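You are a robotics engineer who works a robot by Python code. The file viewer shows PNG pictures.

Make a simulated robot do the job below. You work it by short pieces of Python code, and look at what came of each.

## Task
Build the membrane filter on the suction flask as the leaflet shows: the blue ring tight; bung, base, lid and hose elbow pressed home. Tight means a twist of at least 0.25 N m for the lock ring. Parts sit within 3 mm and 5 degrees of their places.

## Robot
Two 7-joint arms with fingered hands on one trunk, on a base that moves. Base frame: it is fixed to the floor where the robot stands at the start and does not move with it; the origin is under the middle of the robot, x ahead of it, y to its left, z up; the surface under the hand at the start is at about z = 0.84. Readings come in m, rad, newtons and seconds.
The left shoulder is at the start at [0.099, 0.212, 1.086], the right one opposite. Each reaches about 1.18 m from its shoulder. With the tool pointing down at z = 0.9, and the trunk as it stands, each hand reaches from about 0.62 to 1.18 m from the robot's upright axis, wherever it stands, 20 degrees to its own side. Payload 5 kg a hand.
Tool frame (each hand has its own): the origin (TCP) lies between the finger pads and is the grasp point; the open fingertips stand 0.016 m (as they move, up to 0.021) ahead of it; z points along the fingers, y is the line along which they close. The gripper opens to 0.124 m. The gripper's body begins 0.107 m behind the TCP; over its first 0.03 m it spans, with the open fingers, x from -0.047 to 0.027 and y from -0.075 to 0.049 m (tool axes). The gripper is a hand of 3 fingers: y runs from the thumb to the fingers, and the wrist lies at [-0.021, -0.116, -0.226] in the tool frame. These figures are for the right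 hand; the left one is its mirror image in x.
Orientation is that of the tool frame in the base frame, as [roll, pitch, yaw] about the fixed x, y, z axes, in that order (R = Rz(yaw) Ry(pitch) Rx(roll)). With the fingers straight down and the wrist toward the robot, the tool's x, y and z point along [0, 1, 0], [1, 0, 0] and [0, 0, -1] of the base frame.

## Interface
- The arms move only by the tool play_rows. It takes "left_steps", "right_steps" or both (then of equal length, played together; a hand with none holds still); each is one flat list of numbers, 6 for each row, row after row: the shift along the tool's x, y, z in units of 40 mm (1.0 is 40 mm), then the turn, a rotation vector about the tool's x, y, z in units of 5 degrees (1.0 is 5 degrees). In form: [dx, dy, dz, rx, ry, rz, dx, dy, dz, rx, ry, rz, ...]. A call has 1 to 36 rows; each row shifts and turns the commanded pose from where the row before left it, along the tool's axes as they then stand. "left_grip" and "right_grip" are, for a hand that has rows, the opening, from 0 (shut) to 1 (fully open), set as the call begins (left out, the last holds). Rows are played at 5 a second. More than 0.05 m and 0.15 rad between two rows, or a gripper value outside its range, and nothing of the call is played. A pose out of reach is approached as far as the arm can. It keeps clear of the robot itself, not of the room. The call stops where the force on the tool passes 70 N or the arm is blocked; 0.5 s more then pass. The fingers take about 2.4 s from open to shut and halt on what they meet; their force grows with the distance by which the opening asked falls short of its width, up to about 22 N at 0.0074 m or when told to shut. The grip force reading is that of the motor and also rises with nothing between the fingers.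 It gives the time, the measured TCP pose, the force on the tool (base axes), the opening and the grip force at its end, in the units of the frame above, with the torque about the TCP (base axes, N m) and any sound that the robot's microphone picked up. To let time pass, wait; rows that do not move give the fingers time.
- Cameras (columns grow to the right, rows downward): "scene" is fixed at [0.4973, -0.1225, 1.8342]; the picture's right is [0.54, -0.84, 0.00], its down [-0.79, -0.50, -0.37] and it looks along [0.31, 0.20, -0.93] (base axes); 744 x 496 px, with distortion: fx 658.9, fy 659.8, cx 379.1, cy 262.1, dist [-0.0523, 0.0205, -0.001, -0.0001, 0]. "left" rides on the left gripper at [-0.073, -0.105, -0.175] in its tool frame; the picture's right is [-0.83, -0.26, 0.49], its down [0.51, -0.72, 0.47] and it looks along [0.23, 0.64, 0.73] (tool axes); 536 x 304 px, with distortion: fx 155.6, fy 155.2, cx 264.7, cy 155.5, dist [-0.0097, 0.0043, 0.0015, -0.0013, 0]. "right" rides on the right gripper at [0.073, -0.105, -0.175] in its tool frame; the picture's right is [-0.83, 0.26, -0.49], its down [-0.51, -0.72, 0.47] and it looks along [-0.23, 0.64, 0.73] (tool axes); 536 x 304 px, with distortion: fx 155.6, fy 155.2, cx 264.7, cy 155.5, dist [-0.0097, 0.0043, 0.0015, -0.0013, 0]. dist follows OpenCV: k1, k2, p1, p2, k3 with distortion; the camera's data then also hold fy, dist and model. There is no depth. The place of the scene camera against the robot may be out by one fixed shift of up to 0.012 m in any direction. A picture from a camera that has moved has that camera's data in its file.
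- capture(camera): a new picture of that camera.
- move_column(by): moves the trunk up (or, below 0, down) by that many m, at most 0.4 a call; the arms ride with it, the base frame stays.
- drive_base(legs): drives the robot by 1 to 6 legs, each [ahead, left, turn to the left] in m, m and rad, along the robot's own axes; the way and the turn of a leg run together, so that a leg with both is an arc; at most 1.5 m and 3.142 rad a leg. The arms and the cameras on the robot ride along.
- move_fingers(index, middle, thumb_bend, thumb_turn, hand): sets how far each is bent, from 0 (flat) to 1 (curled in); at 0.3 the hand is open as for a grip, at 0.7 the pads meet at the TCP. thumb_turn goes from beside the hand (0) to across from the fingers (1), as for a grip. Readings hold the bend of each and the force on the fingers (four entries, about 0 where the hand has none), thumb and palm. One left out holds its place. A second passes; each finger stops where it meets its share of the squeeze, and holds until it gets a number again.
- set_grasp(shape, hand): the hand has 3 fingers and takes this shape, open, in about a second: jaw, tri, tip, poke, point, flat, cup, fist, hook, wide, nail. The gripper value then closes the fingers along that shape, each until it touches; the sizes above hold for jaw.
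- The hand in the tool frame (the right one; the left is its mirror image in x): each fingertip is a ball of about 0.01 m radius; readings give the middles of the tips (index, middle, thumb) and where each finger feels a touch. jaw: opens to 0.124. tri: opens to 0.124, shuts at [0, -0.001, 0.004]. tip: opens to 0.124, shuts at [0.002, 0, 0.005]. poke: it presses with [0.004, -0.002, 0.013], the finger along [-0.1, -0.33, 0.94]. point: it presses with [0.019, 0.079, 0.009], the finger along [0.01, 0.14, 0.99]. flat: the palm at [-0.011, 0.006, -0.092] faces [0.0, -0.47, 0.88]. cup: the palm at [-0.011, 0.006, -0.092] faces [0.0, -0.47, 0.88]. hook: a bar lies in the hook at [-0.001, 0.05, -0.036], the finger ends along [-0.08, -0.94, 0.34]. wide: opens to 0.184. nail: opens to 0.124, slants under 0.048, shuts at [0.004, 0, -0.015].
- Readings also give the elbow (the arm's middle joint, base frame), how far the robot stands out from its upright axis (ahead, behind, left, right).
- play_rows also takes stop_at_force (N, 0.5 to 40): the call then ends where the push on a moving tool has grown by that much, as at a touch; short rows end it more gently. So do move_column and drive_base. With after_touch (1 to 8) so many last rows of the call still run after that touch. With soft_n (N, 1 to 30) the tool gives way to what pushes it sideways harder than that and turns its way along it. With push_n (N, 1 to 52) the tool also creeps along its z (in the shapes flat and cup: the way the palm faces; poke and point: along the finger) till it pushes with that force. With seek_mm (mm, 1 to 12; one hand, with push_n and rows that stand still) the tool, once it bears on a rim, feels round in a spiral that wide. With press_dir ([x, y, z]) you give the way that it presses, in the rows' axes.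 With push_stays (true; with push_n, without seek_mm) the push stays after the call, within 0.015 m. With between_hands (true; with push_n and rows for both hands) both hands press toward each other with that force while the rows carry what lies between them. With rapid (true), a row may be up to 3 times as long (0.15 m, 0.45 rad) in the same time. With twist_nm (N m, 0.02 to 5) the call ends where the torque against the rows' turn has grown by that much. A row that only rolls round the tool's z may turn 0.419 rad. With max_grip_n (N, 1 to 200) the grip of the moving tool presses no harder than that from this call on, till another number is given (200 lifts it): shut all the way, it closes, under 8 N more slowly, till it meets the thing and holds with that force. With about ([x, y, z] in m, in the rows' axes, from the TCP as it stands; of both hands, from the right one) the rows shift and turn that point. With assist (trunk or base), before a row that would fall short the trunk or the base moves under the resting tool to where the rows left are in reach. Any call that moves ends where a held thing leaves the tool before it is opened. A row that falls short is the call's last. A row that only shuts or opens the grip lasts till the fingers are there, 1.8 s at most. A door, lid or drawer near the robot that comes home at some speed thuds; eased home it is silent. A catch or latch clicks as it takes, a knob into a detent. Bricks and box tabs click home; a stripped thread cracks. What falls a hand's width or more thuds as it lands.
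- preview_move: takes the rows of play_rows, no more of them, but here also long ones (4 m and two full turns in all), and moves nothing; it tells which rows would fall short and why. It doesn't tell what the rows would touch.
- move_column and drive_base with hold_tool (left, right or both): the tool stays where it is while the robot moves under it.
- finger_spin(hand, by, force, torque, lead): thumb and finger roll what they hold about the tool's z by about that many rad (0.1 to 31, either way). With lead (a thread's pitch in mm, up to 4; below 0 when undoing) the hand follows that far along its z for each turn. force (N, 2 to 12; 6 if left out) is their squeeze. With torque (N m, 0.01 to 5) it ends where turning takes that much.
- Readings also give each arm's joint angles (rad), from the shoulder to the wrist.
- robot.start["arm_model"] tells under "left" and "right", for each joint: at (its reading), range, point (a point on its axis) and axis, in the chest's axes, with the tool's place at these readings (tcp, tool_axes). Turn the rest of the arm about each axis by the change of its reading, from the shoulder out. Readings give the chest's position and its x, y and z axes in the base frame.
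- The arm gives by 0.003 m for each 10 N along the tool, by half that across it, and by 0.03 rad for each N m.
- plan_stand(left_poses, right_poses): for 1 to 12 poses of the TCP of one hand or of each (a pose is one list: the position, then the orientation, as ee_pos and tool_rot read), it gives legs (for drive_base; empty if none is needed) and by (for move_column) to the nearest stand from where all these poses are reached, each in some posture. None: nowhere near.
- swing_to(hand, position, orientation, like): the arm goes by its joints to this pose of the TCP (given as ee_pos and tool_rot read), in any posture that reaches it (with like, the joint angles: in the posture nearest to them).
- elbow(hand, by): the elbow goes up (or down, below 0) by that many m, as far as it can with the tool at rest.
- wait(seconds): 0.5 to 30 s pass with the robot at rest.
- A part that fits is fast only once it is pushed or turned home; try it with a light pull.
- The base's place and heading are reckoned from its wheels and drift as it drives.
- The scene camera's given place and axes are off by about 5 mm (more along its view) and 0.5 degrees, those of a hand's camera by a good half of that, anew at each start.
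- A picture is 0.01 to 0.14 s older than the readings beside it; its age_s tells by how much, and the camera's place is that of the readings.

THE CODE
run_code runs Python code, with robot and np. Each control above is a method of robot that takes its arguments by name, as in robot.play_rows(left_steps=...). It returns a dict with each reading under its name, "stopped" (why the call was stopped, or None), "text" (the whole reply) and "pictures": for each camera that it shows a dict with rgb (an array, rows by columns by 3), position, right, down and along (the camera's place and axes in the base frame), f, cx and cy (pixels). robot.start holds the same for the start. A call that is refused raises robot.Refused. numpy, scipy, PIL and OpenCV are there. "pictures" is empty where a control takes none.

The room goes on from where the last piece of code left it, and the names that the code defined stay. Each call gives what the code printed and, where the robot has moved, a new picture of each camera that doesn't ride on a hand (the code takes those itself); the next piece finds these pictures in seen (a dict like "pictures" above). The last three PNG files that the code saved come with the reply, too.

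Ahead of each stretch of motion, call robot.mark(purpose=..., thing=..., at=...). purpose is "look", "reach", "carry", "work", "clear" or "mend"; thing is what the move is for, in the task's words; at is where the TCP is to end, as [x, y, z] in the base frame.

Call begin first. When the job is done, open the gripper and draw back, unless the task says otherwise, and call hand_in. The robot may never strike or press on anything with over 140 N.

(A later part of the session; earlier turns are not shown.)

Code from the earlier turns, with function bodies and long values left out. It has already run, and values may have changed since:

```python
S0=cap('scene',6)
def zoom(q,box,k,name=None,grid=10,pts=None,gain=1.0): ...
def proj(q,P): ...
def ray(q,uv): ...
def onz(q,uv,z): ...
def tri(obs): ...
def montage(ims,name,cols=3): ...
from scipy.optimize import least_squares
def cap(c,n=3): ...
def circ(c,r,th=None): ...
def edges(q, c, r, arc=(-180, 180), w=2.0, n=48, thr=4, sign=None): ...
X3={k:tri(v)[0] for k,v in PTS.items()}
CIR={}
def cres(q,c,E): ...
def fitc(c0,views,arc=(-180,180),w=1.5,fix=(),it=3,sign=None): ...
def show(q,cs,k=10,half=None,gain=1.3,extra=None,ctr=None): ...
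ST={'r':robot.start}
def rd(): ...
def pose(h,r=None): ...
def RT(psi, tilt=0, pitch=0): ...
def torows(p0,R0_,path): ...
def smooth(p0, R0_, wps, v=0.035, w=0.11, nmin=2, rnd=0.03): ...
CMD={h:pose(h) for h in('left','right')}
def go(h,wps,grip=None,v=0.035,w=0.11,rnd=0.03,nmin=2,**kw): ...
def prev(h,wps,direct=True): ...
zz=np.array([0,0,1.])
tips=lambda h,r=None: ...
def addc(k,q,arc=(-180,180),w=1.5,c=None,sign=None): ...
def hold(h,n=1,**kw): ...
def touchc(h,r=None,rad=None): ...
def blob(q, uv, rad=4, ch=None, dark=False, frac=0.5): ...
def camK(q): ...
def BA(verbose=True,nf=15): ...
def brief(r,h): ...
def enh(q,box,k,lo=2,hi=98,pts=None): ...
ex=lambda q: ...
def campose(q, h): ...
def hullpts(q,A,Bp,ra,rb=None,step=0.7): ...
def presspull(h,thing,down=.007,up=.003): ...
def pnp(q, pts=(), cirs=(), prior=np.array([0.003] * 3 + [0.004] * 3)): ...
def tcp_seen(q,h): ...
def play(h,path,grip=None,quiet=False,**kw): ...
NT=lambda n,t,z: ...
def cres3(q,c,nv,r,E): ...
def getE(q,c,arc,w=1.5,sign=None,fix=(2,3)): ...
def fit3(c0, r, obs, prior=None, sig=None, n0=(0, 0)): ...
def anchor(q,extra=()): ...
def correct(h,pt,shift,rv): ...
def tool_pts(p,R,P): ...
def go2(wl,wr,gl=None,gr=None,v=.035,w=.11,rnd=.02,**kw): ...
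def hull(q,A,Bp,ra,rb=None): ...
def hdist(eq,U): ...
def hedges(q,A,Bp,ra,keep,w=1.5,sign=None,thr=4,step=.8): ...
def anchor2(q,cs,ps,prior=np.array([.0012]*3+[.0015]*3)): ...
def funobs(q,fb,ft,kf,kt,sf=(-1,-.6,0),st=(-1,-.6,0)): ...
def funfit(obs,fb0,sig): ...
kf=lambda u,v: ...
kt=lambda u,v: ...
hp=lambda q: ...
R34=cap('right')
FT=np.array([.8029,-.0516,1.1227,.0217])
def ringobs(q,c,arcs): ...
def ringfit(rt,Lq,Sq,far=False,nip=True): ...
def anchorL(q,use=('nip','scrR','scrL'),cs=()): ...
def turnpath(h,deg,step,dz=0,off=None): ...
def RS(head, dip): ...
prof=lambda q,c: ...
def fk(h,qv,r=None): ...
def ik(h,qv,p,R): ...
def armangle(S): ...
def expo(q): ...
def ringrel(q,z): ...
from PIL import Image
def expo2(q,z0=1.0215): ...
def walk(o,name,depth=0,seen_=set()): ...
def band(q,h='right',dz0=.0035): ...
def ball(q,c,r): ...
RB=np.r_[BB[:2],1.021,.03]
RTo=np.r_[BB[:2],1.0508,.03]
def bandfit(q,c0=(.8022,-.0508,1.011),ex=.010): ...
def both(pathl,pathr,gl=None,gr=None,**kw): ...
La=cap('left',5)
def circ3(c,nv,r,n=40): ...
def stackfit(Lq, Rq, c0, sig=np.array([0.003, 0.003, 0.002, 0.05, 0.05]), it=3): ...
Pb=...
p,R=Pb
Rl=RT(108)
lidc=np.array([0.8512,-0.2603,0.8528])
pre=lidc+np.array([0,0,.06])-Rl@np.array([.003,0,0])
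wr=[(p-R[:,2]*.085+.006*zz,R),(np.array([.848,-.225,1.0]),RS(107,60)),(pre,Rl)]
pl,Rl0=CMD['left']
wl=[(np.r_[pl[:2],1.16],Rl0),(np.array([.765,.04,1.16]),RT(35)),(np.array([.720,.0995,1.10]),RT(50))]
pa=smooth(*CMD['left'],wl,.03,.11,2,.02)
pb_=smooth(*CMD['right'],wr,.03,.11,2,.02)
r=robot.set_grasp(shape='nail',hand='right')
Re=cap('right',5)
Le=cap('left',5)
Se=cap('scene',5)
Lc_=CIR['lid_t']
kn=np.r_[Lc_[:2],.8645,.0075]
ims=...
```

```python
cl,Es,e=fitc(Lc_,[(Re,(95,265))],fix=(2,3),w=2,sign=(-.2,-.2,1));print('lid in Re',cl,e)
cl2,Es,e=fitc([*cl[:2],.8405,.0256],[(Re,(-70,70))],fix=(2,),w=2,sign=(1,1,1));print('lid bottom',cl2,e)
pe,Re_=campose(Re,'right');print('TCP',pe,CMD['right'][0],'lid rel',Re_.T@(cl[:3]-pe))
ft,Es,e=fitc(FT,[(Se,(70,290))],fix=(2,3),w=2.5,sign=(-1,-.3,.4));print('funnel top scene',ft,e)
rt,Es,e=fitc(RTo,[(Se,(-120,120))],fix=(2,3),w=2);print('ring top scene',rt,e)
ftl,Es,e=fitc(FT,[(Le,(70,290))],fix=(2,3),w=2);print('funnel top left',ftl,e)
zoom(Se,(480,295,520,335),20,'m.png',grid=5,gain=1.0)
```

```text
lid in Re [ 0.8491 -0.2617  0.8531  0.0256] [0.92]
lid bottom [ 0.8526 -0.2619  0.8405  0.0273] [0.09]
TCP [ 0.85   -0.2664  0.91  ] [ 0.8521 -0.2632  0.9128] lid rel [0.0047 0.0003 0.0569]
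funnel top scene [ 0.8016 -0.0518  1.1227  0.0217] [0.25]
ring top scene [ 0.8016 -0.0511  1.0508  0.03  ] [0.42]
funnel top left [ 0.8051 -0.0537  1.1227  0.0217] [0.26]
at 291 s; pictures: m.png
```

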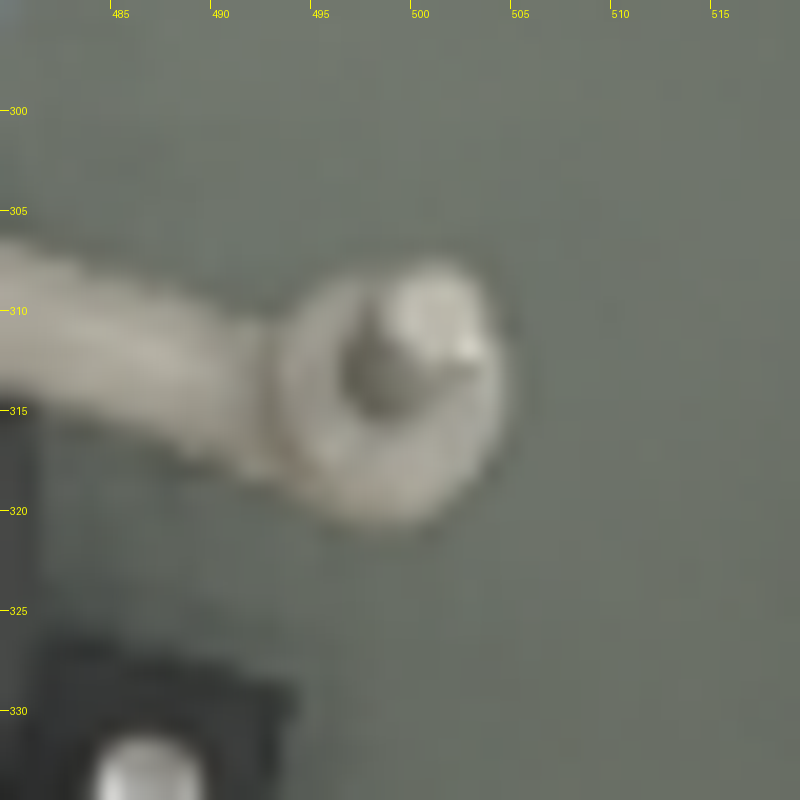

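```python
cl,Es,e=fitc(Lc_,[(Re,(-180,180))],fix=(2,3),w=1.5,sign=(-1,-1,0));print('lid in Re',cl,e)
print('lid rel',Re_.T@(cl[:3]-pe))
cls,Es,e=fitc(Lc_,[(Se,(-120,180))],fix=(2,3),w=1.5,sign=(-1,-.5,.5));print('lid in Se',cls,e)
print(tri([(Re,(169.0,63.7)),(Se,(501.4,310.1))]),tri([(Re,(168.3,77.4)),(Se,(499,313.6))]))
print(tri([(Re,(161.0,222.0)),(Se,blob(Se,proj(Se,X3['elb'])[0],5))]))
show(Re,[cl,np.r_[cl[:2],.8645,.0075]],k=14,half=22,gain=1.3).save('m.png')
```

```text
lid in Re [ 0.8501 -0.2614  0.8531  0.0256] [0.19]
lid rel [0.0046 0.0013 0.0569]
lid in Se [ 0.8514 -0.2603  0.8531  0.0256] [0.32]
(array([ 0.8155, -0.116 ,  0.9855]), [array([ 0.4, -0. ]), array([-0.2,  0.1])]) (array([ 0.8151, -0.1157,  0.9709]), [array([-0.1,  0. ]), array([ 0.1, -0. ])])
(array([ 0.7414, -0.2042,  0.8787]), [array([ 0.3, -0.9]), array([0.1, 0.6])])
at 291 s; pictures: m.png
```

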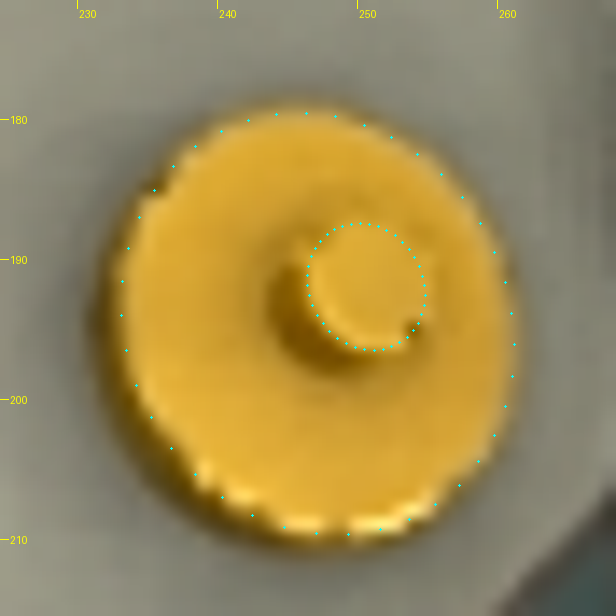

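```python
p0=np.array([0.8510,-0.2658,0.9115]);CMD['right']=(p0,CMD['right'][1]);R=CMD['right'][1]
p1=p0+R@[.0016,.0013,0];p1[2]=.868
robot.mark(purpose='reach',thing='lid',at=[p1[0],p1[1],.849])
n=10;u=np.arange(1,n+1)/n;s=u*u*(3-2*u)
r=play('right',[(p0+(p1-p0)*k,R) for k in s],grip=.027/.124)
Rf=cap('right',5);Rf['d']=np.zeros(6)
cl,Es,e=fitc(Lc_,[(Rf,(-150,60))],fix=(2,3),w=2.5,sign=(-1,-1,0));print('lid',cl,e)
pe,Re_=campose(Rf,'right');print(pe,'lid rel',Re_.T@(cl[:3]-pe))
show(Rf,[cl,np.r_[cl[:2],.8645,.0075]],k=12,half=36,gain=1.5,extra=[ball(Rf,pe+Re_@t,.0085) for t in rd()['right_fingertips']]).save('m.png')
```

```text
right t 293.5 | p [ 0.8512 -0.2635  0.8686] rpy [179.6   0.1 107.5] F [0.5, 0.1, 0.3] T [-0.01, 0.01, 0.01] w 0.0261 gf 0.0
   tips [[0.005, 0.0225, -0.0151], [-0.0133, -0.0039, -0.0572], [0.0031, -0.0245, -0.0168]] ff [0.0, 0.0, 0.0, 0.0, 0.0, 0.0] touch None
   NOTE ["right joints allow a turn about the tool's z of: [5.934, -0.175]"]
lid [ 0.8511 -0.2613  0.8531  0.0256] [0.6]
[ 0.8505 -0.2643  0.8682] lid rel [0.0027 0.0015 0.015 ]
at 294 s; pictures: scene, m.png
```

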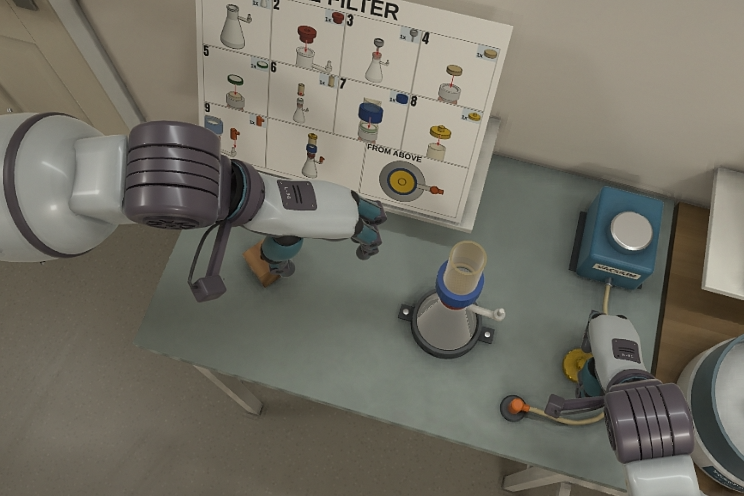

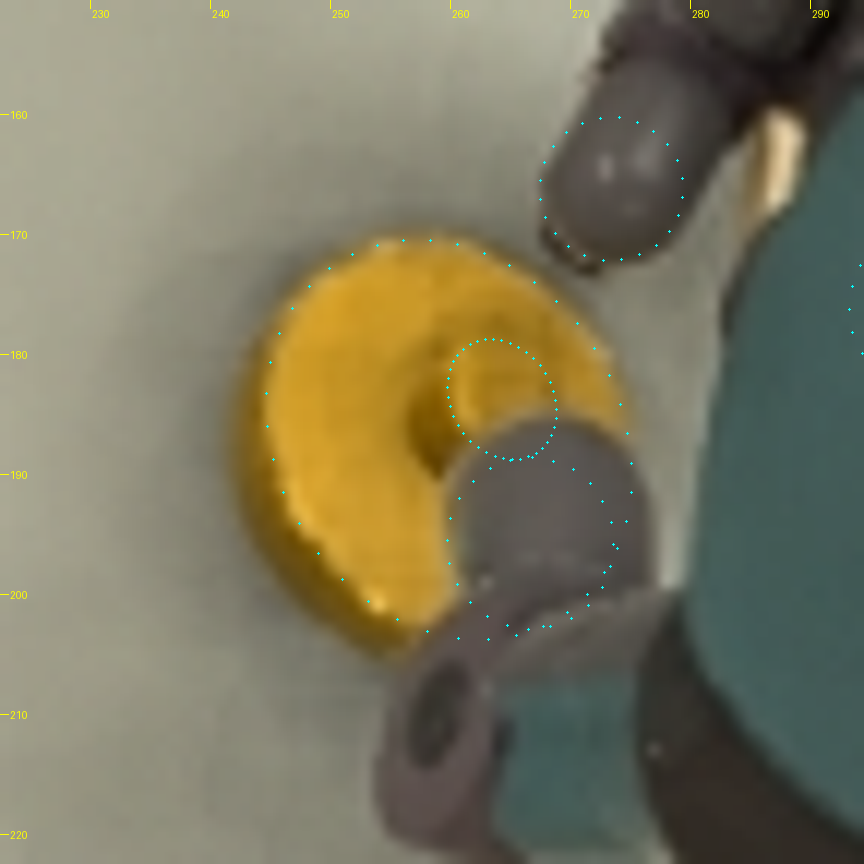

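```python
p,R=CMD['right'];p1=p+R@[-.0009,.0019,0]
path=[(np.r_[p1[:2],z],R) for z in (.864,.859,.855,.852,.850,.848,.846,.844)]
r=play('right',path,stop_at_force=2.5)
print(r['stopped'])
if r['stopped'] and r['right_ee_pos'][2]<.853:
    r=hold('right',5,grip=0,max_grip_n=10,push_n=2)
Rg1=cap('right',5);Rg1['d']=np.zeros(6)
cl,Es,e=fitc(Lc_,[(Rg1,(-150,20))],fix=(2,3),w=2.5,sign=(-1,-1,0));print('lid',cl,e)
pe,Re_=campose(Rg1,'right');print(pe,'lid rel',Re_.T@(cl[:3]-pe))
show(Rg1,[cl,np.r_[cl[:2],.8645,.0075]],k=12,half=36,gain=1.5,extra=[ball(Rg1,pe+Re_@t,.0085) for t in rd()['right_fingertips']]).save('m.png')
```

```text
right t 295.8 | p [ 0.8535 -0.2636  0.8485] rpy [179.6   0.1 107.5] F [-0.1, 0.0, 0.9] T [0.02, -0.01, 0.0] w 0.0272 gf 0.2
   tips [[0.005, 0.0231, -0.0134], [-0.0128, -0.0035, -0.0559], [0.0032, -0.025, -0.0175]] ff [0.9, 0.0, 0.0, 0.0, 0.0, 0.0] touch [[0.0101, 0.0179, -0.004], None, None]
   NOTE ["right joints allow a turn about the tool's z of: [5.934, -0.175]", "stopped in row 8 (right hand): the force on the tool changed by as much as was asked; the commanded pose now lies on the row's line, as far along as the tool got"]
stopped in row 8 (right hand): the force on the tool changed by as much as was asked; the commanded pose now lies on the row's line, as far along as the tool got
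right t 298.5 | p [ 0.8531 -0.2636  0.8467] rpy [179.6  -0.1 107.5] F [0.18, -0.38, 2.44] T [0.04, 0.01, -0.04] w 0.0102 gf 10.3
   tips [[0.0062, 0.0124, -0.015], [-0.0132, -0.0028, -0.071], [0.0029, -0.0178, -0.0169]] ff [9.2, 0.1, 0.0, 0.0, 8.0, 0.1] touch [[0.005, 0.0061, -0.0119], None, [0.0036, -0.0097, -0.0157]]
   NOTE ["right joints allow a turn about the tool's z of: [5.934, -0.175]"]
lid [ 0.8498 -0.2604  0.8531  0.0256] [0.16]
[ 0.8531 -0.2641  0.8455] lid rel [ 0.0045 -0.002  -0.0077]
at 299 s; pictures: scene, m.png
```

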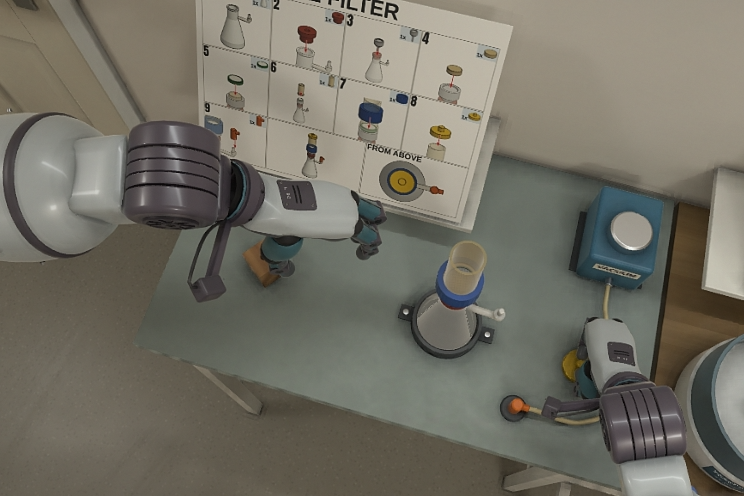

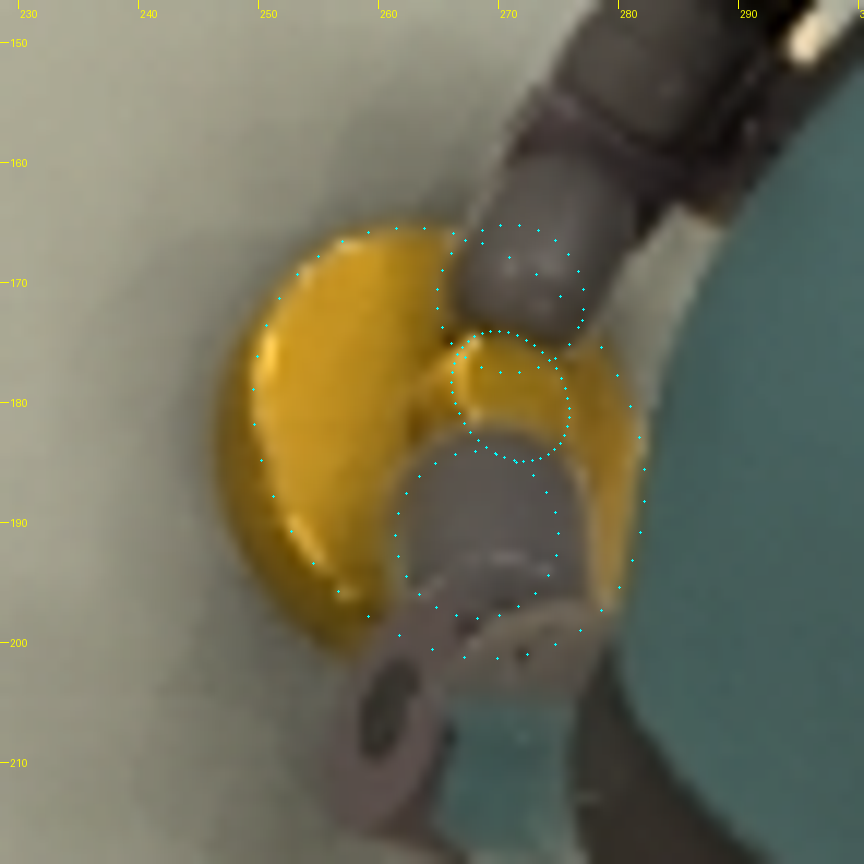

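```python
p,R=CMD['right'];p=np.array([.8531,-.2637,.8455]);CMD['right']=(p,R)
lo=np.array([.0045,-.002,-.007])
ftc=np.array([.8022,-.0517,1.1227])
ph=ftc-R@lo;ph[2]=1.139
robot.mark(purpose='carry',thing='lid',at=[ph[0],ph[1],1.119])
r=play('right',[(p+z*zz,R) for z in (.004,.011,.022)],quiet=True)
brief(r,'right')
if r['right_finger forces'][0]>6:
    w=[(p+.06*zz,R),(np.array([.826,-.165,1.16]),R),(ph+.022*zz,R),(ph,R)]
    prev('right',w)
    r=go('right',w,v=.035,rnd=.025)
    Rh=cap('right',5);Lh=cap('left',5)
    for q in (Rh,Lh):q['d']=np.zeros(6)
    pe,Re_=campose(Rh,'right');c=pe+Re_@lo
    montage([show(Rh,[FT,np.r_[c,.0256]],k=10,half=45,gain=1.3),show(Lh,[FT,np.r_[c,.0256]],k=14,half=32,gain=1.6)],'m.png',2)
```

```text
right t 299.5 | p [ 0.8538 -0.2667  0.8677] rpy [179.6   0.1 107.5] F [0.0, 0.1, 0.0] T [-0.03, 0.02, 0.01] w 0.0098 gf 9.9
   tips [[0.0062, 0.0124, -0.015], [-0.0132, -0.0028, -0.071], [0.0029, -0.0178, -0.0169]] ff [7.4, 0.0, 0.0, 0.0, 7.4, 0.0] touch [[0.0048, 0.0063, -0.0136], None, [0.0032, -0.0096, -0.0156]]
   NOTE ["right joints allow a turn about the tool's z of: [5.934, -0.175]"]
every row is in reach
right fingertips at the last pose, as now bent (base frame): [[0.817, -0.046, 1.154], [0.807, -0.069, 1.21], [0.788, -0.058, 1.156]]
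right t 303.1 | p [ 0.806  -0.0558  1.1382] rpy [179.6   0.1 107.5] F [0.2, -0.7, -0.8] T [0.0, -0.02, -0.02] w 0.0098 gf 10.6
   tips [[0.0062, 0.0124, -0.015], [-0.0132, -0.0028, -0.071], [0.0029, -0.0178, -0.0169]] ff [7.4, 0.0, 0.0, 0.0, 7.3, 0.0] touch [[0.0048, 0.0056, -0.015], None, [0.0044, -0.0098, -0.0165]]
   NOTE ["right joints allow a turn about the tool's z of: [2.443, -0.524]"]
at 303 s; pictures: scene, m.png
```

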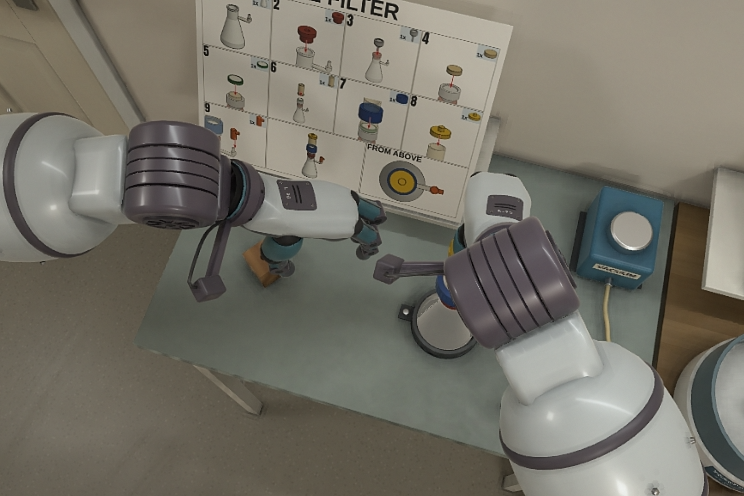

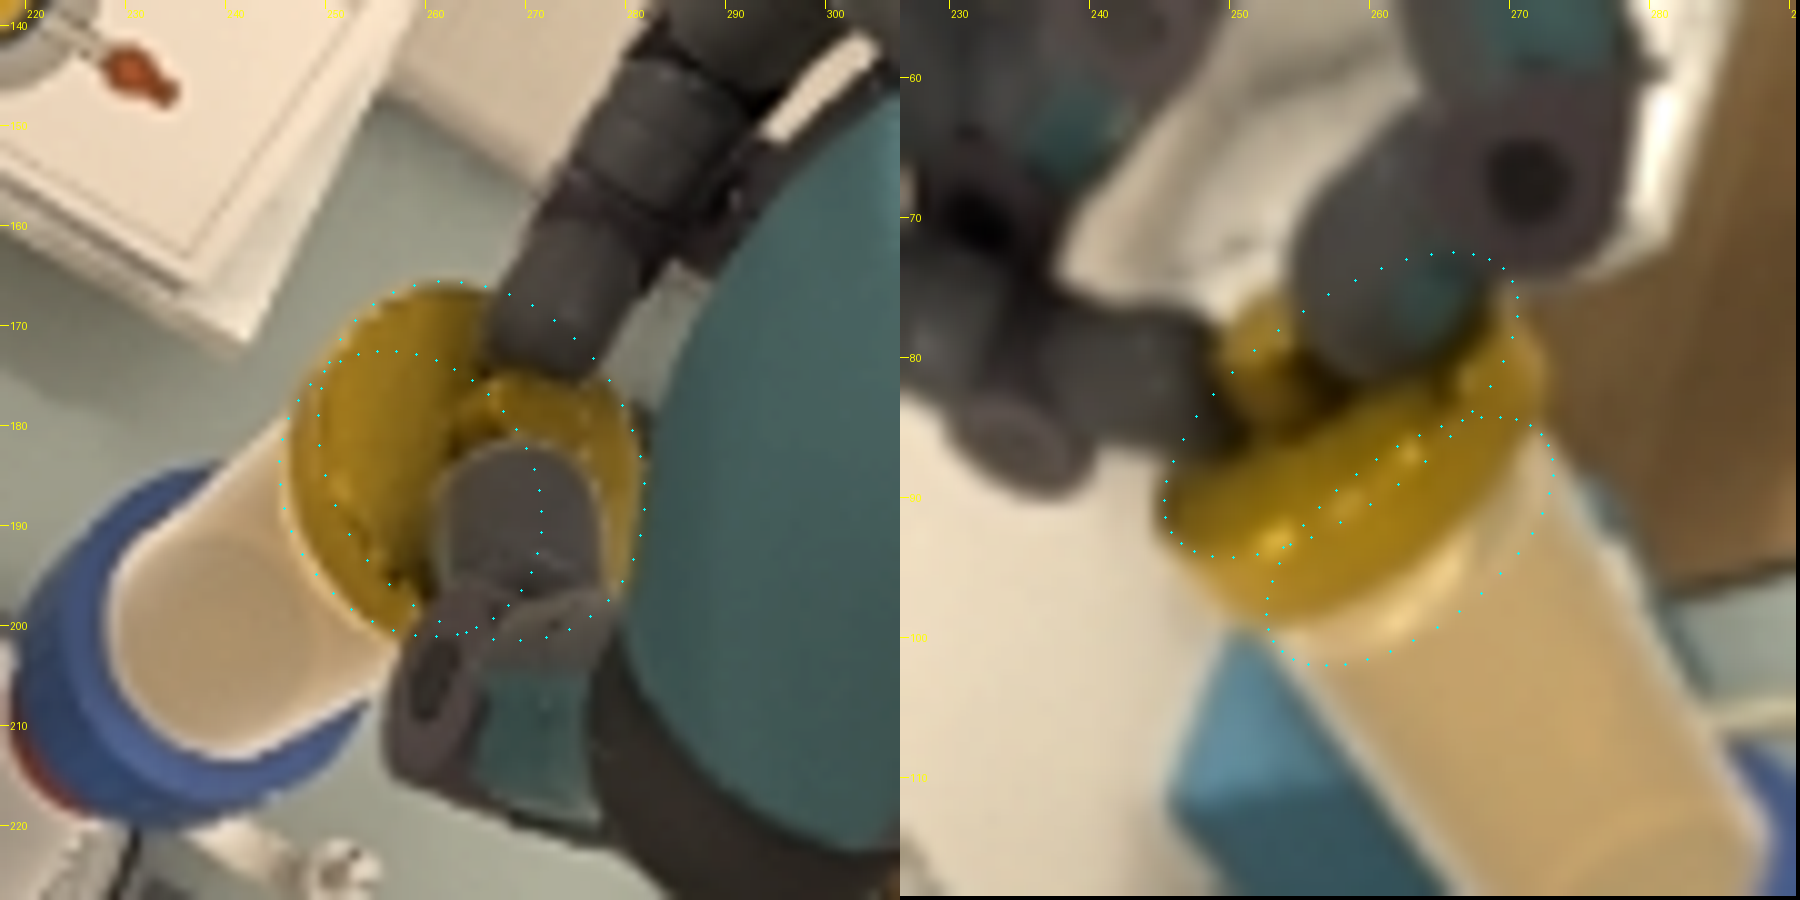

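```python
q=Rh;q['d']=np.zeros(6)
c=np.array([.8016,-.0511,1.0508])
spec=[(0,.0221,(-75,60),(-1,-.7,.5)),(-.0298,.03,(-25,25),(1,-.3,-1))]
for w in (3,2):
    Es=[edges(q,c+dz*zz,r_,a,w,sign=s,n=72) for dz,r_,a,s in spec]
    f=lambda x:np.concatenate([cres(q,np.r_[x+dz*zz,r_],E)/.25 for (dz,r_,a,s),E in zip(spec,Es) if len(E)]+[(x-[.8016,-.0511,1.0508])/[.003,.003,.0005]])
    s=least_squares(f,c,loss='soft_l1',x_scale=.001);c=s.x
print('ring in Rh',c,np.sqrt(np.mean(s.fun**2)))
pe,Re_=campose(Rh,'right');cl0=pe+Re_@lo
cl,E2,e=fitc(np.r_[cl0,.0256],[(q,(-140,-70)),(q,(150,185))],fix=(2,3),w=2,sign=(0,.2,1));print('lid top',cl,e,Re_.T@(cl[:3]-pe))
cb_,E3,e=fitc(np.r_[cl0-.0125*zz,.0256],[(q,(-50,45))],fix=(2,3),w=2,sign=(1,1,1));print('lid bottom',cb_,e)
im1=show(q,[np.r_[c,.0221],np.r_[c,.03],cl,cb_,np.r_[c[:2],c[2]+.0719,.0217]],k=13,half=36,gain=1.3)
q=Lh
ftl,E4,e=fitc(FT,[(Le,(-180,180))],fix=(2,3),w=2);print('funnel top Le',ftl,e)
lbl,E5,e=fitc(np.r_[cl0-.0125*zz,.0256],[(q,(-95,95))],fix=(2,3),w=2,sign=(0,.2,1));print('lid bottom Lh',lbl,e)
C=camK(q)[2];v=(FT[:3]-C);v[2]=0;v/=np.linalg.norm(v);lat=np.array([-v[1],v[0],0])
print('view',v,'lat off',(lbl[:3]-ftl[:3])@lat,'along',(lbl[:3]-ftl[:3])@v, Le['position'],Lh['position'])
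montage([im1,show(q,[ftl,lbl],k=18,half=26,gain=1.6)],'m.png',2)
```

```text
ring in Rh [ 0.8014 -0.0521  1.0506] 1.4169664737348513
lid top [ 0.8026 -0.0542  1.1434  0.0256] [0.59, 1.38] [ 0.0031 -0.0014 -0.007 ]
lid bottom [ 0.8028 -0.0537  1.1309  0.0256] [0.08]
funnel top Le [ 0.8054 -0.0535  1.1227  0.0217] [0.55]
lid bottom Lh [ 0.8068 -0.0543  1.1309  0.0256] [0.47]
view [ 0.7887 -0.6148  0.    ] lat off 0.00026543498529112055 along 0.0015996995682573392 [0.5927 0.1121 1.2742] [0.5926 0.1124 1.2742]
at 303 s; pictures: m.png
```

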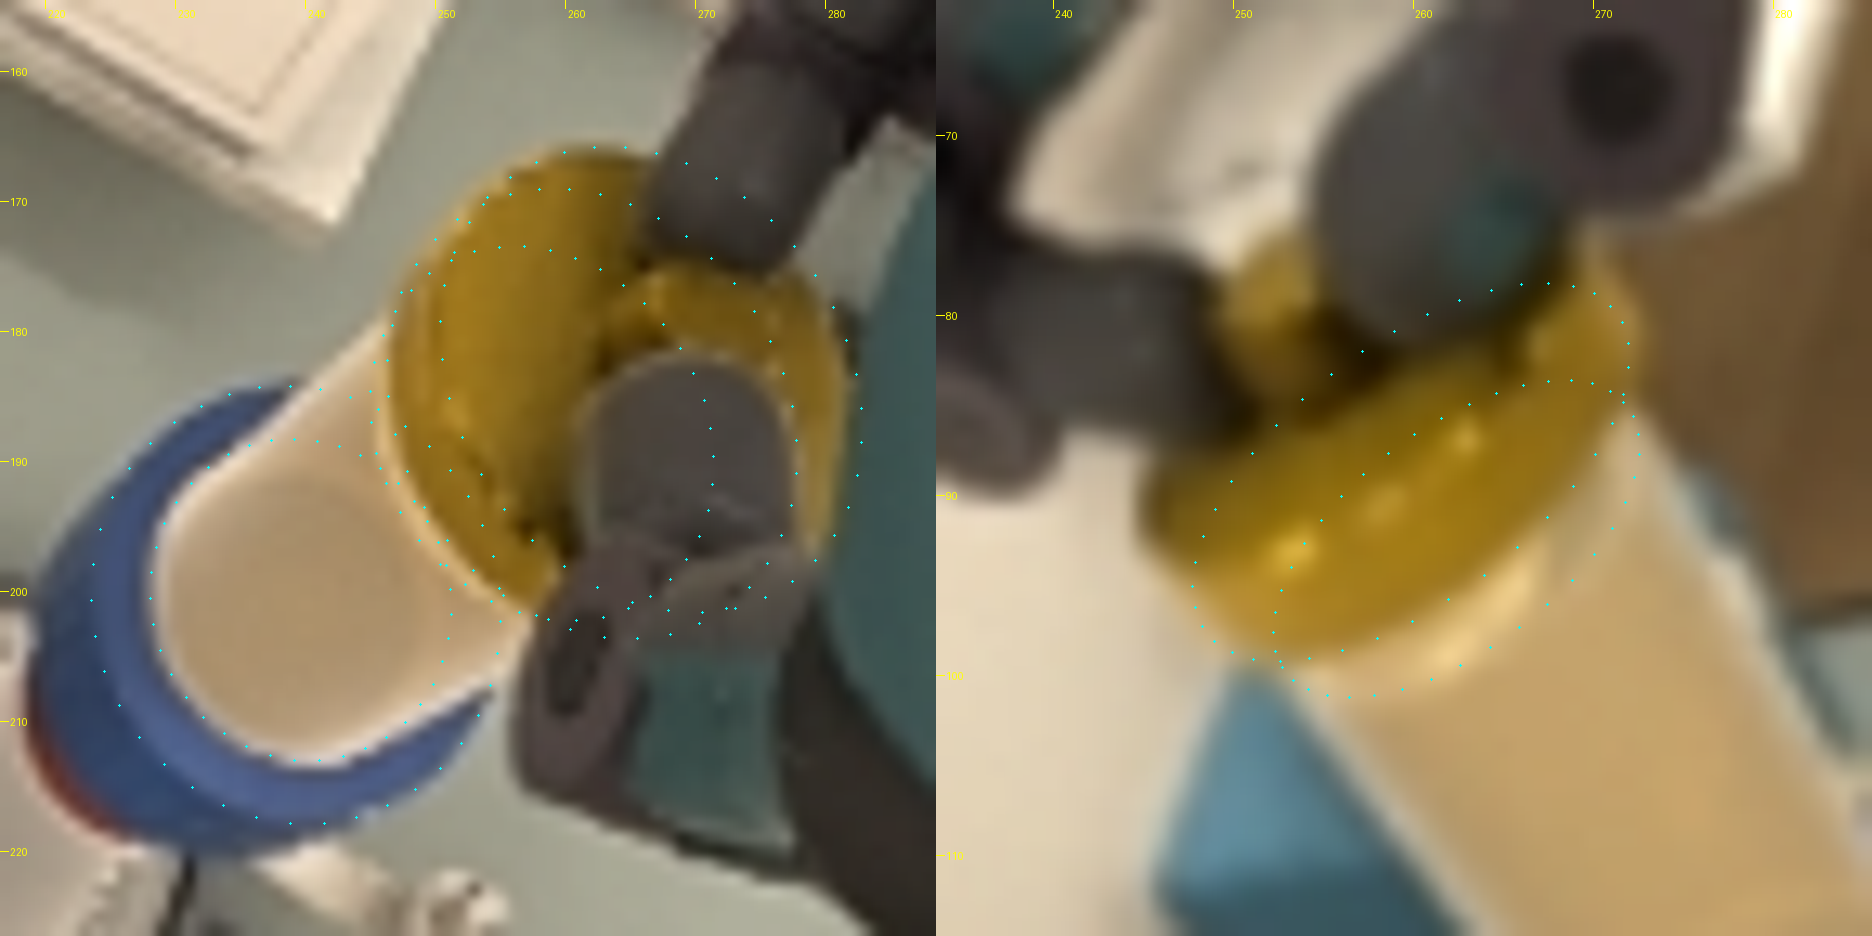

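```python
p,R=CMD['right'];p1=p+np.array([-.0013,.001,0])
path=[(np.r_[p1[:2],z],R) for z in (1.137,1.134,1.131,1.128,1.125,1.122,1.120,1.118,1.116,1.114)]
r=play('right',path,stop_at_force=3.5)
print(r['stopped'])
Ri=cap('right',5);Li=cap('left',5)
for q in (Ri,Li):q['d']=np.zeros(6)
pe,Re_=campose(Ri,'right');c=pe+Re_@lo;print(c)
montage([show(Ri,[FT],k=12,half=36,gain=1.3),show(Li,[ftl],k=17,half=26,gain=1.6)],'m.png',2)
```

```text
right t 305.5 | p [ 0.8055 -0.0541  1.1227] rpy [179.6  -0.1 107.5] F [-0.5, 0.3, 2.2] T [0.04, -0.01, -0.02] w 0.0104 gf 10.4
   tips [[0.0062, 0.0124, -0.015], [-0.0132, -0.0028, -0.071], [0.0029, -0.0178, -0.0169]] ff [8.8, 0.0, 0.1, 0.0, 7.9, 0.1] touch [[0.0041, 0.006, -0.0127], None, [0.004, -0.0105, -0.0164]]
   NOTE ["right joints allow a turn about the tool's z of: [2.618, -0.524]", "stopped in row 9 (right hand): the force on the tool changed by as much as was asked; the commanded pose now lies on the row's line, as far along as the tool got"]
stopped in row 9 (right hand): the force on the tool changed by as much as was asked; the commanded pose now lies on the row's line, as far along as the tool got
[ 0.8015 -0.0514  1.129 ]
at 305 s; pictures: scene, m.png
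```

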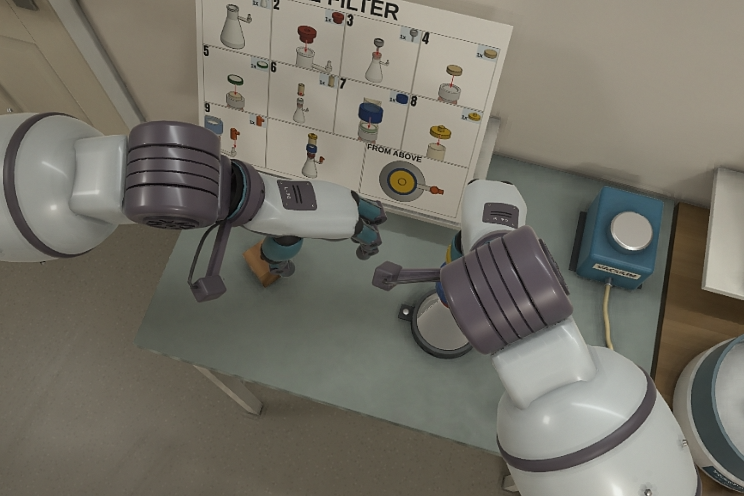

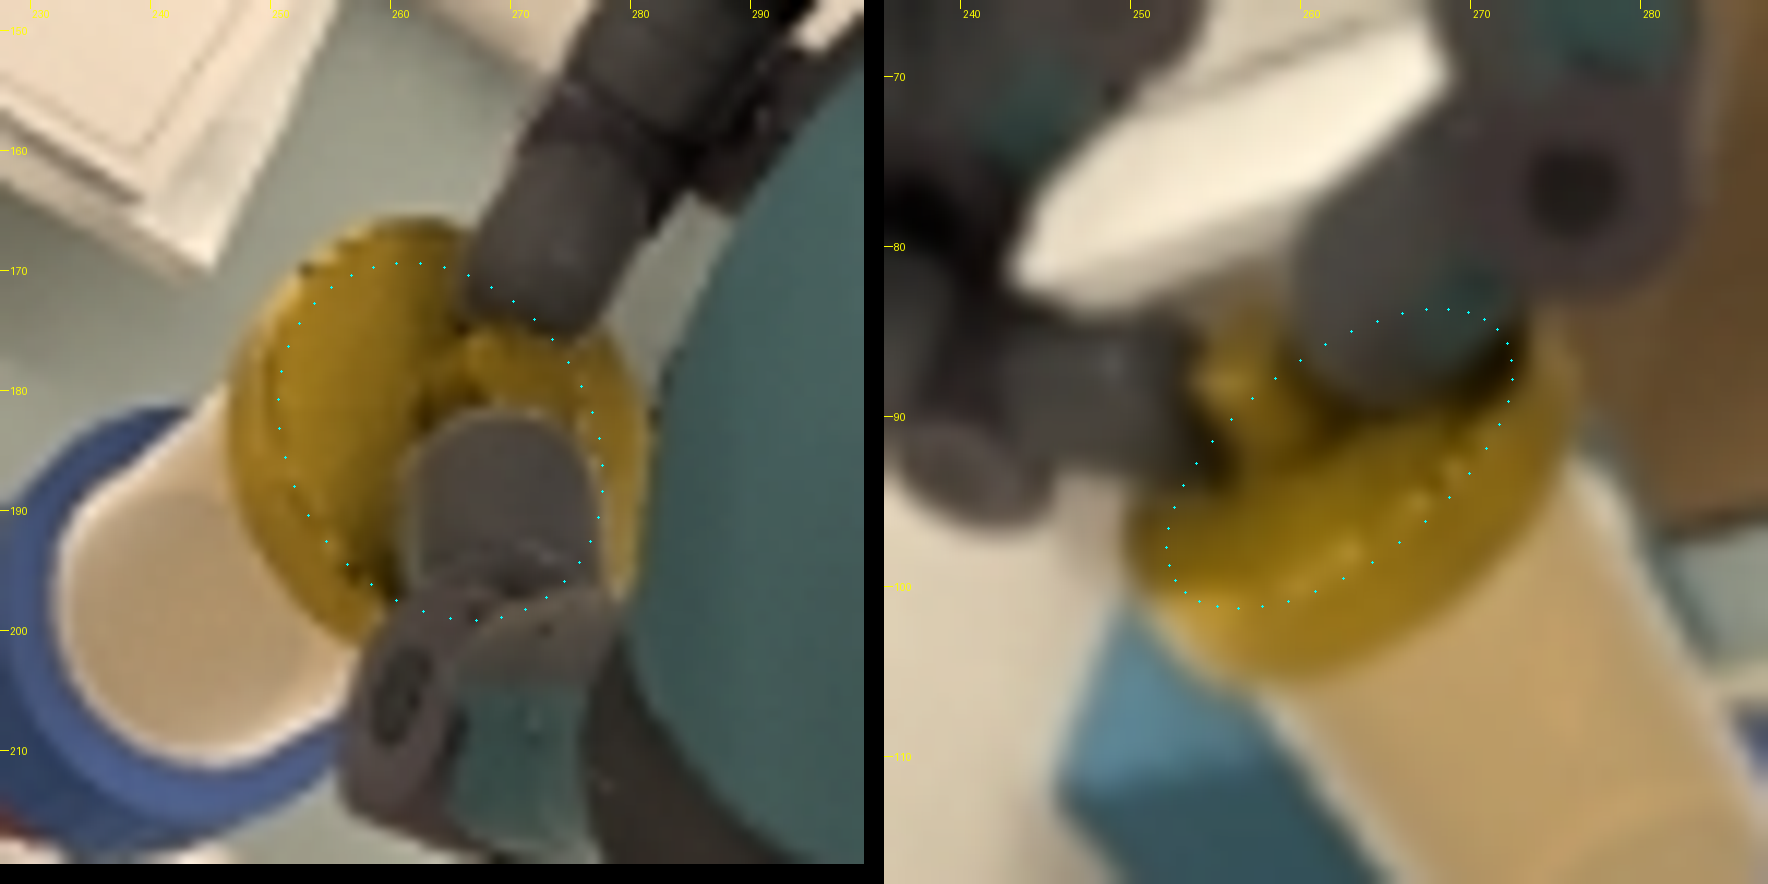

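```python
p,R=CMD['right'];Plid=(p.copy(),R.copy())
robot.mark(purpose='work',thing='lid',at=p.tolist())
r=play('right',[(p-.002*zz,R)]+[(p-.004*zz,R)]*4)
```

```text
right t 306.5 | p [ 0.8063 -0.0555  1.1217] rpy [179.5  -0.1 107.6] F [0.77, 0.25, 8.03] T [0.07, 0.01, 0.0] w 0.0112 gf 9.8
   tips [[0.0062, 0.0124, -0.015], [-0.0132, -0.0028, -0.071], [0.0029, -0.0178, -0.0169]] ff [13.0, 0.0, 0.0, 0.0, 10.4, 0.1] touch [[0.005, 0.0062, -0.0114], None, [0.0038, -0.0104, -0.017]]
   NOTE ["right joints allow a turn about the tool's z of: [2.618, -0.524]"]
at 307 s; pictures: scene
```

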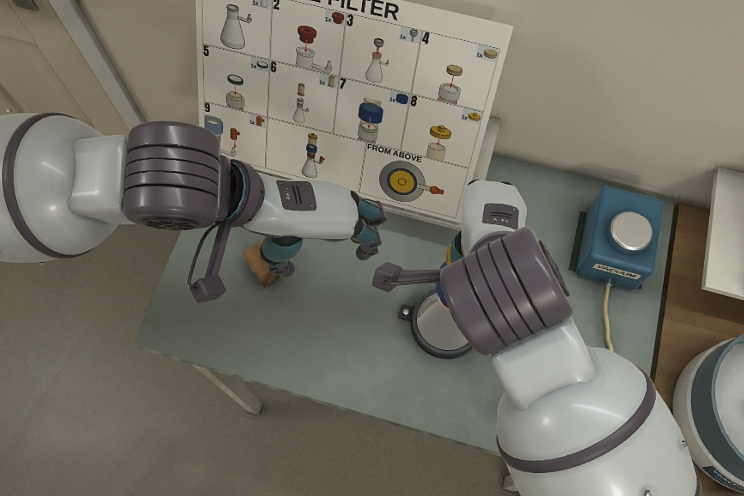

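```python
Rj=cap('right',5);Lj=cap('left',8)
for q in (Rj,Lj):q['d']=np.zeros(6)
lbl,E5,e=fitc(np.r_[ftl[:2],1.115,.0256],[(Lj,(-95,95))],fix=(0,1,3),w=2,sign=(0,.2,1));print('lid bottom',lbl,e)
x,s=fit3(lbl[:3],0,[(Lj,E5[0][1],0,.0256)],sig=np.array([.0007,.0007,.003,.1,.1]));print(x,s)
montage([show(Lj,[lbl,np.r_[lbl[:2],lbl[2]+.0125,.0256]],k=17,half=26,gain=1.7),zoom(S0,(415,115,465,170),16,grid=10,gain=1.1)],'m.png',2)
```

```text
lid bottom [ 0.8054 -0.0535  1.1126  0.0256] [0.82]
[ 0.805  -0.0562  1.1158 -0.1149  0.1583] [0.0007 0.0008 0.0014 0.0581 0.0453]
at 307 s; pictures: m.png
```

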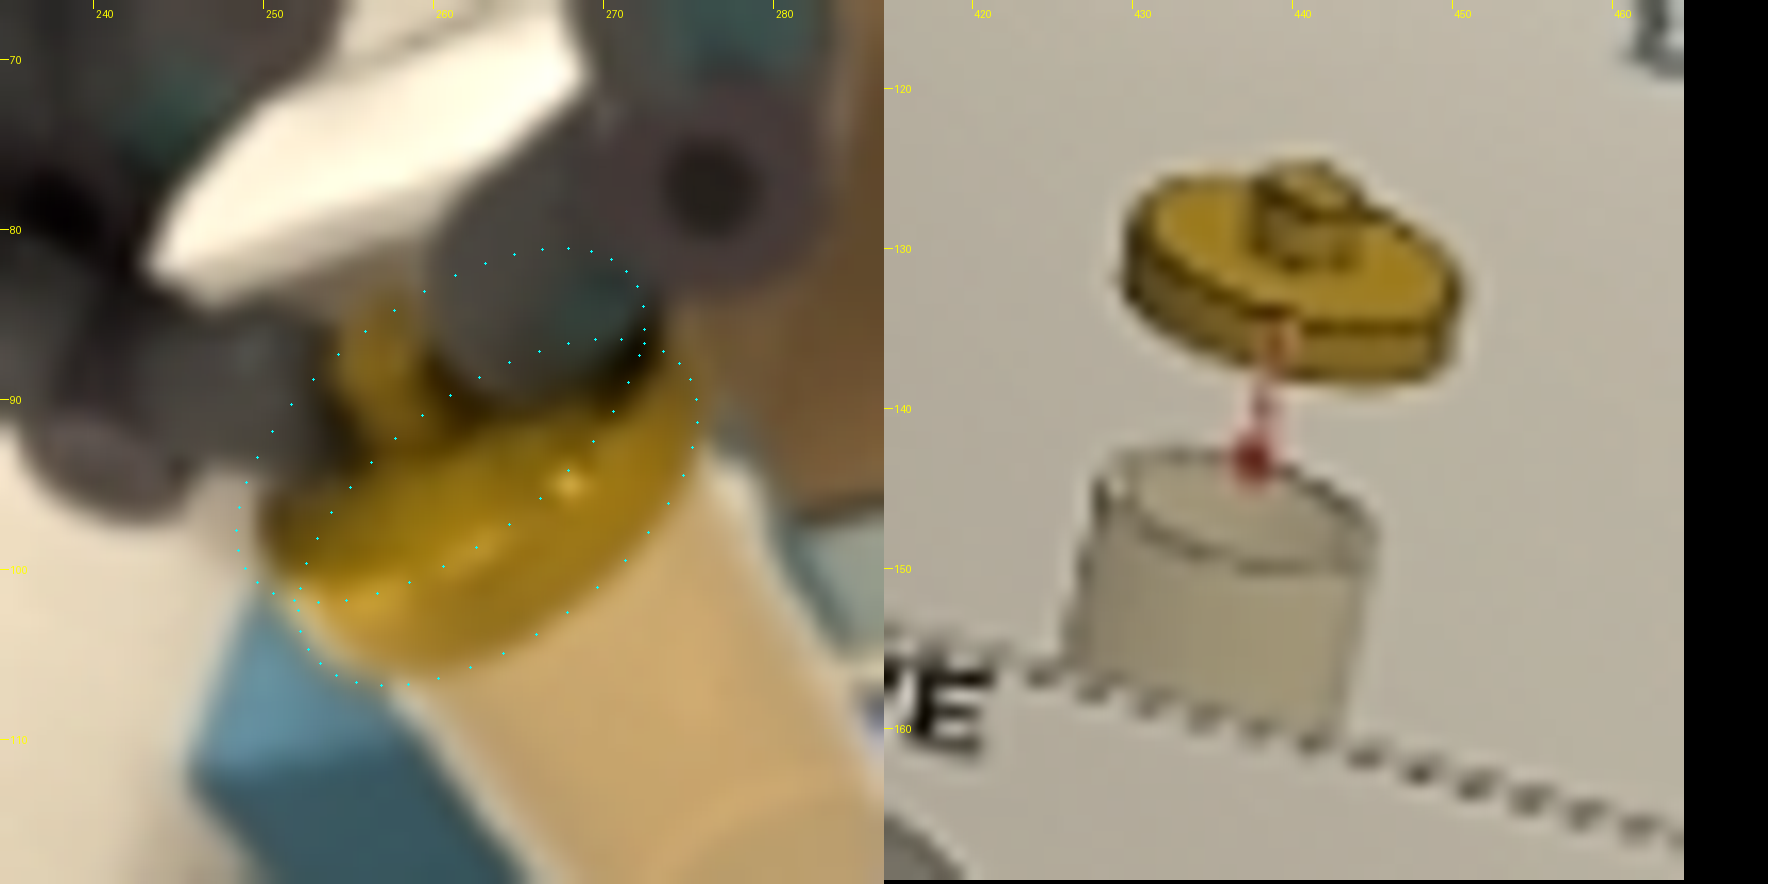

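```python
p,R=Plid;sh=np.array([.0002,0,0])
r=play('right',[(p+sh-.006*zz,R)]+[(p+sh-.008*zz,R)]*4)
```

```text
right t 308.1 | p [ 0.8057 -0.0547  1.1201] rpy [179.3  -0.2 107.5] F [0.68, -0.05, 11.38] T [0.09, -0.04, 0.02] w 0.0115 gf 9.9
   tips [[0.0062, 0.0124, -0.015], [-0.0132, -0.0028, -0.071], [0.0029, -0.0178, -0.0169]] ff [17.8, 0.0, 0.1, 0.0, 11.5, 0.1] touch [[0.0062, 0.0067, -0.0093], None, [0.0044, -0.011, -0.0166]]
   NOTE ["right joints allow a turn about the tool's z of: [2.618, -0.524]", 'heard: snap']
at 308 s; pictures: scene
```

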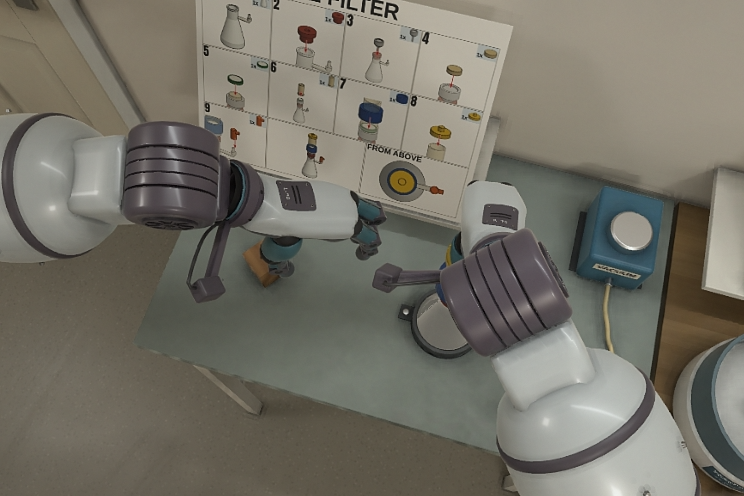

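```python
p,R=Plid
r=play('right',[(p-.004*zz,R),(p,R),(p+.002*zz,R)]+[(p+.003*zz,R)]*3)
```

```text
right t 309.4 | p [ 0.8058 -0.0544  1.1225] rpy [179.6  -0.1 107.4] F [-0.65, 0.19, -4.26] T [-0.01, -0.01, -0.01] w 0.0068 gf 9.9
   tips [[0.0055, 0.0123, -0.0139], [-0.0132, -0.0028, -0.071], [0.002, -0.0173, -0.0155]] ff [8.2, 0.0, 0.1, 0.1, 7.5, 0.0] touch [[0.0043, 0.0045, -0.0124], None, [0.0034, -0.0097, -0.0147]]
   NOTE ["right joints allow a turn about the tool's z of: [2.618, -0.524]"]
at 309 s; pictures: scene
```

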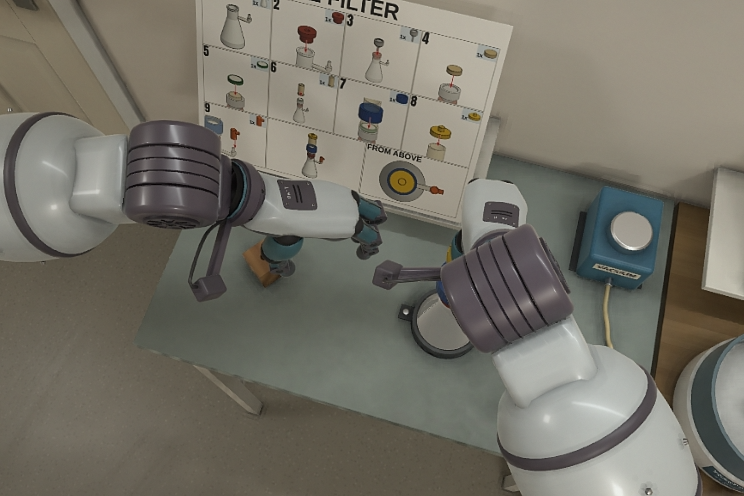

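```python
Rf['d']=np.zeros(6);Rg1['d']=np.zeros(6)
E0=np.array([.7414,-.2035,.8792])
def around(q,P,half,k,gain=1.2,pts=None):
    u,v=proj(q,P)[0];x0,y0=int(u-half),int(v-half);return zoom(q,(x0,y0,x0+2*half,y0+2*half),k,grid=5 if half<26 else 10,gain=gain,pts=pts)
Pc=E0+np.array([.002,-.008,-.01])
montage([around(Se,Pc,22,14),around(Re,Pc,26,12),around(Rg1,Pc,35,9),around(La,Pc,13,24,1.5),around(R34,Pc,24,13),zoom(S0,(200,112,250,162),12,grid=10,gain=1.1)],'m.png',3)
print(Re['position'],Rg1['position'],La['position'],R34['position'])
```

```text
[ 0.728  -0.2286  1.0863] [ 0.7306 -0.2261  1.0214] [0.6947 0.0281 1.2202] [ 0.73   -0.225   1.0751]
at 309 s; pictures: m.png
```

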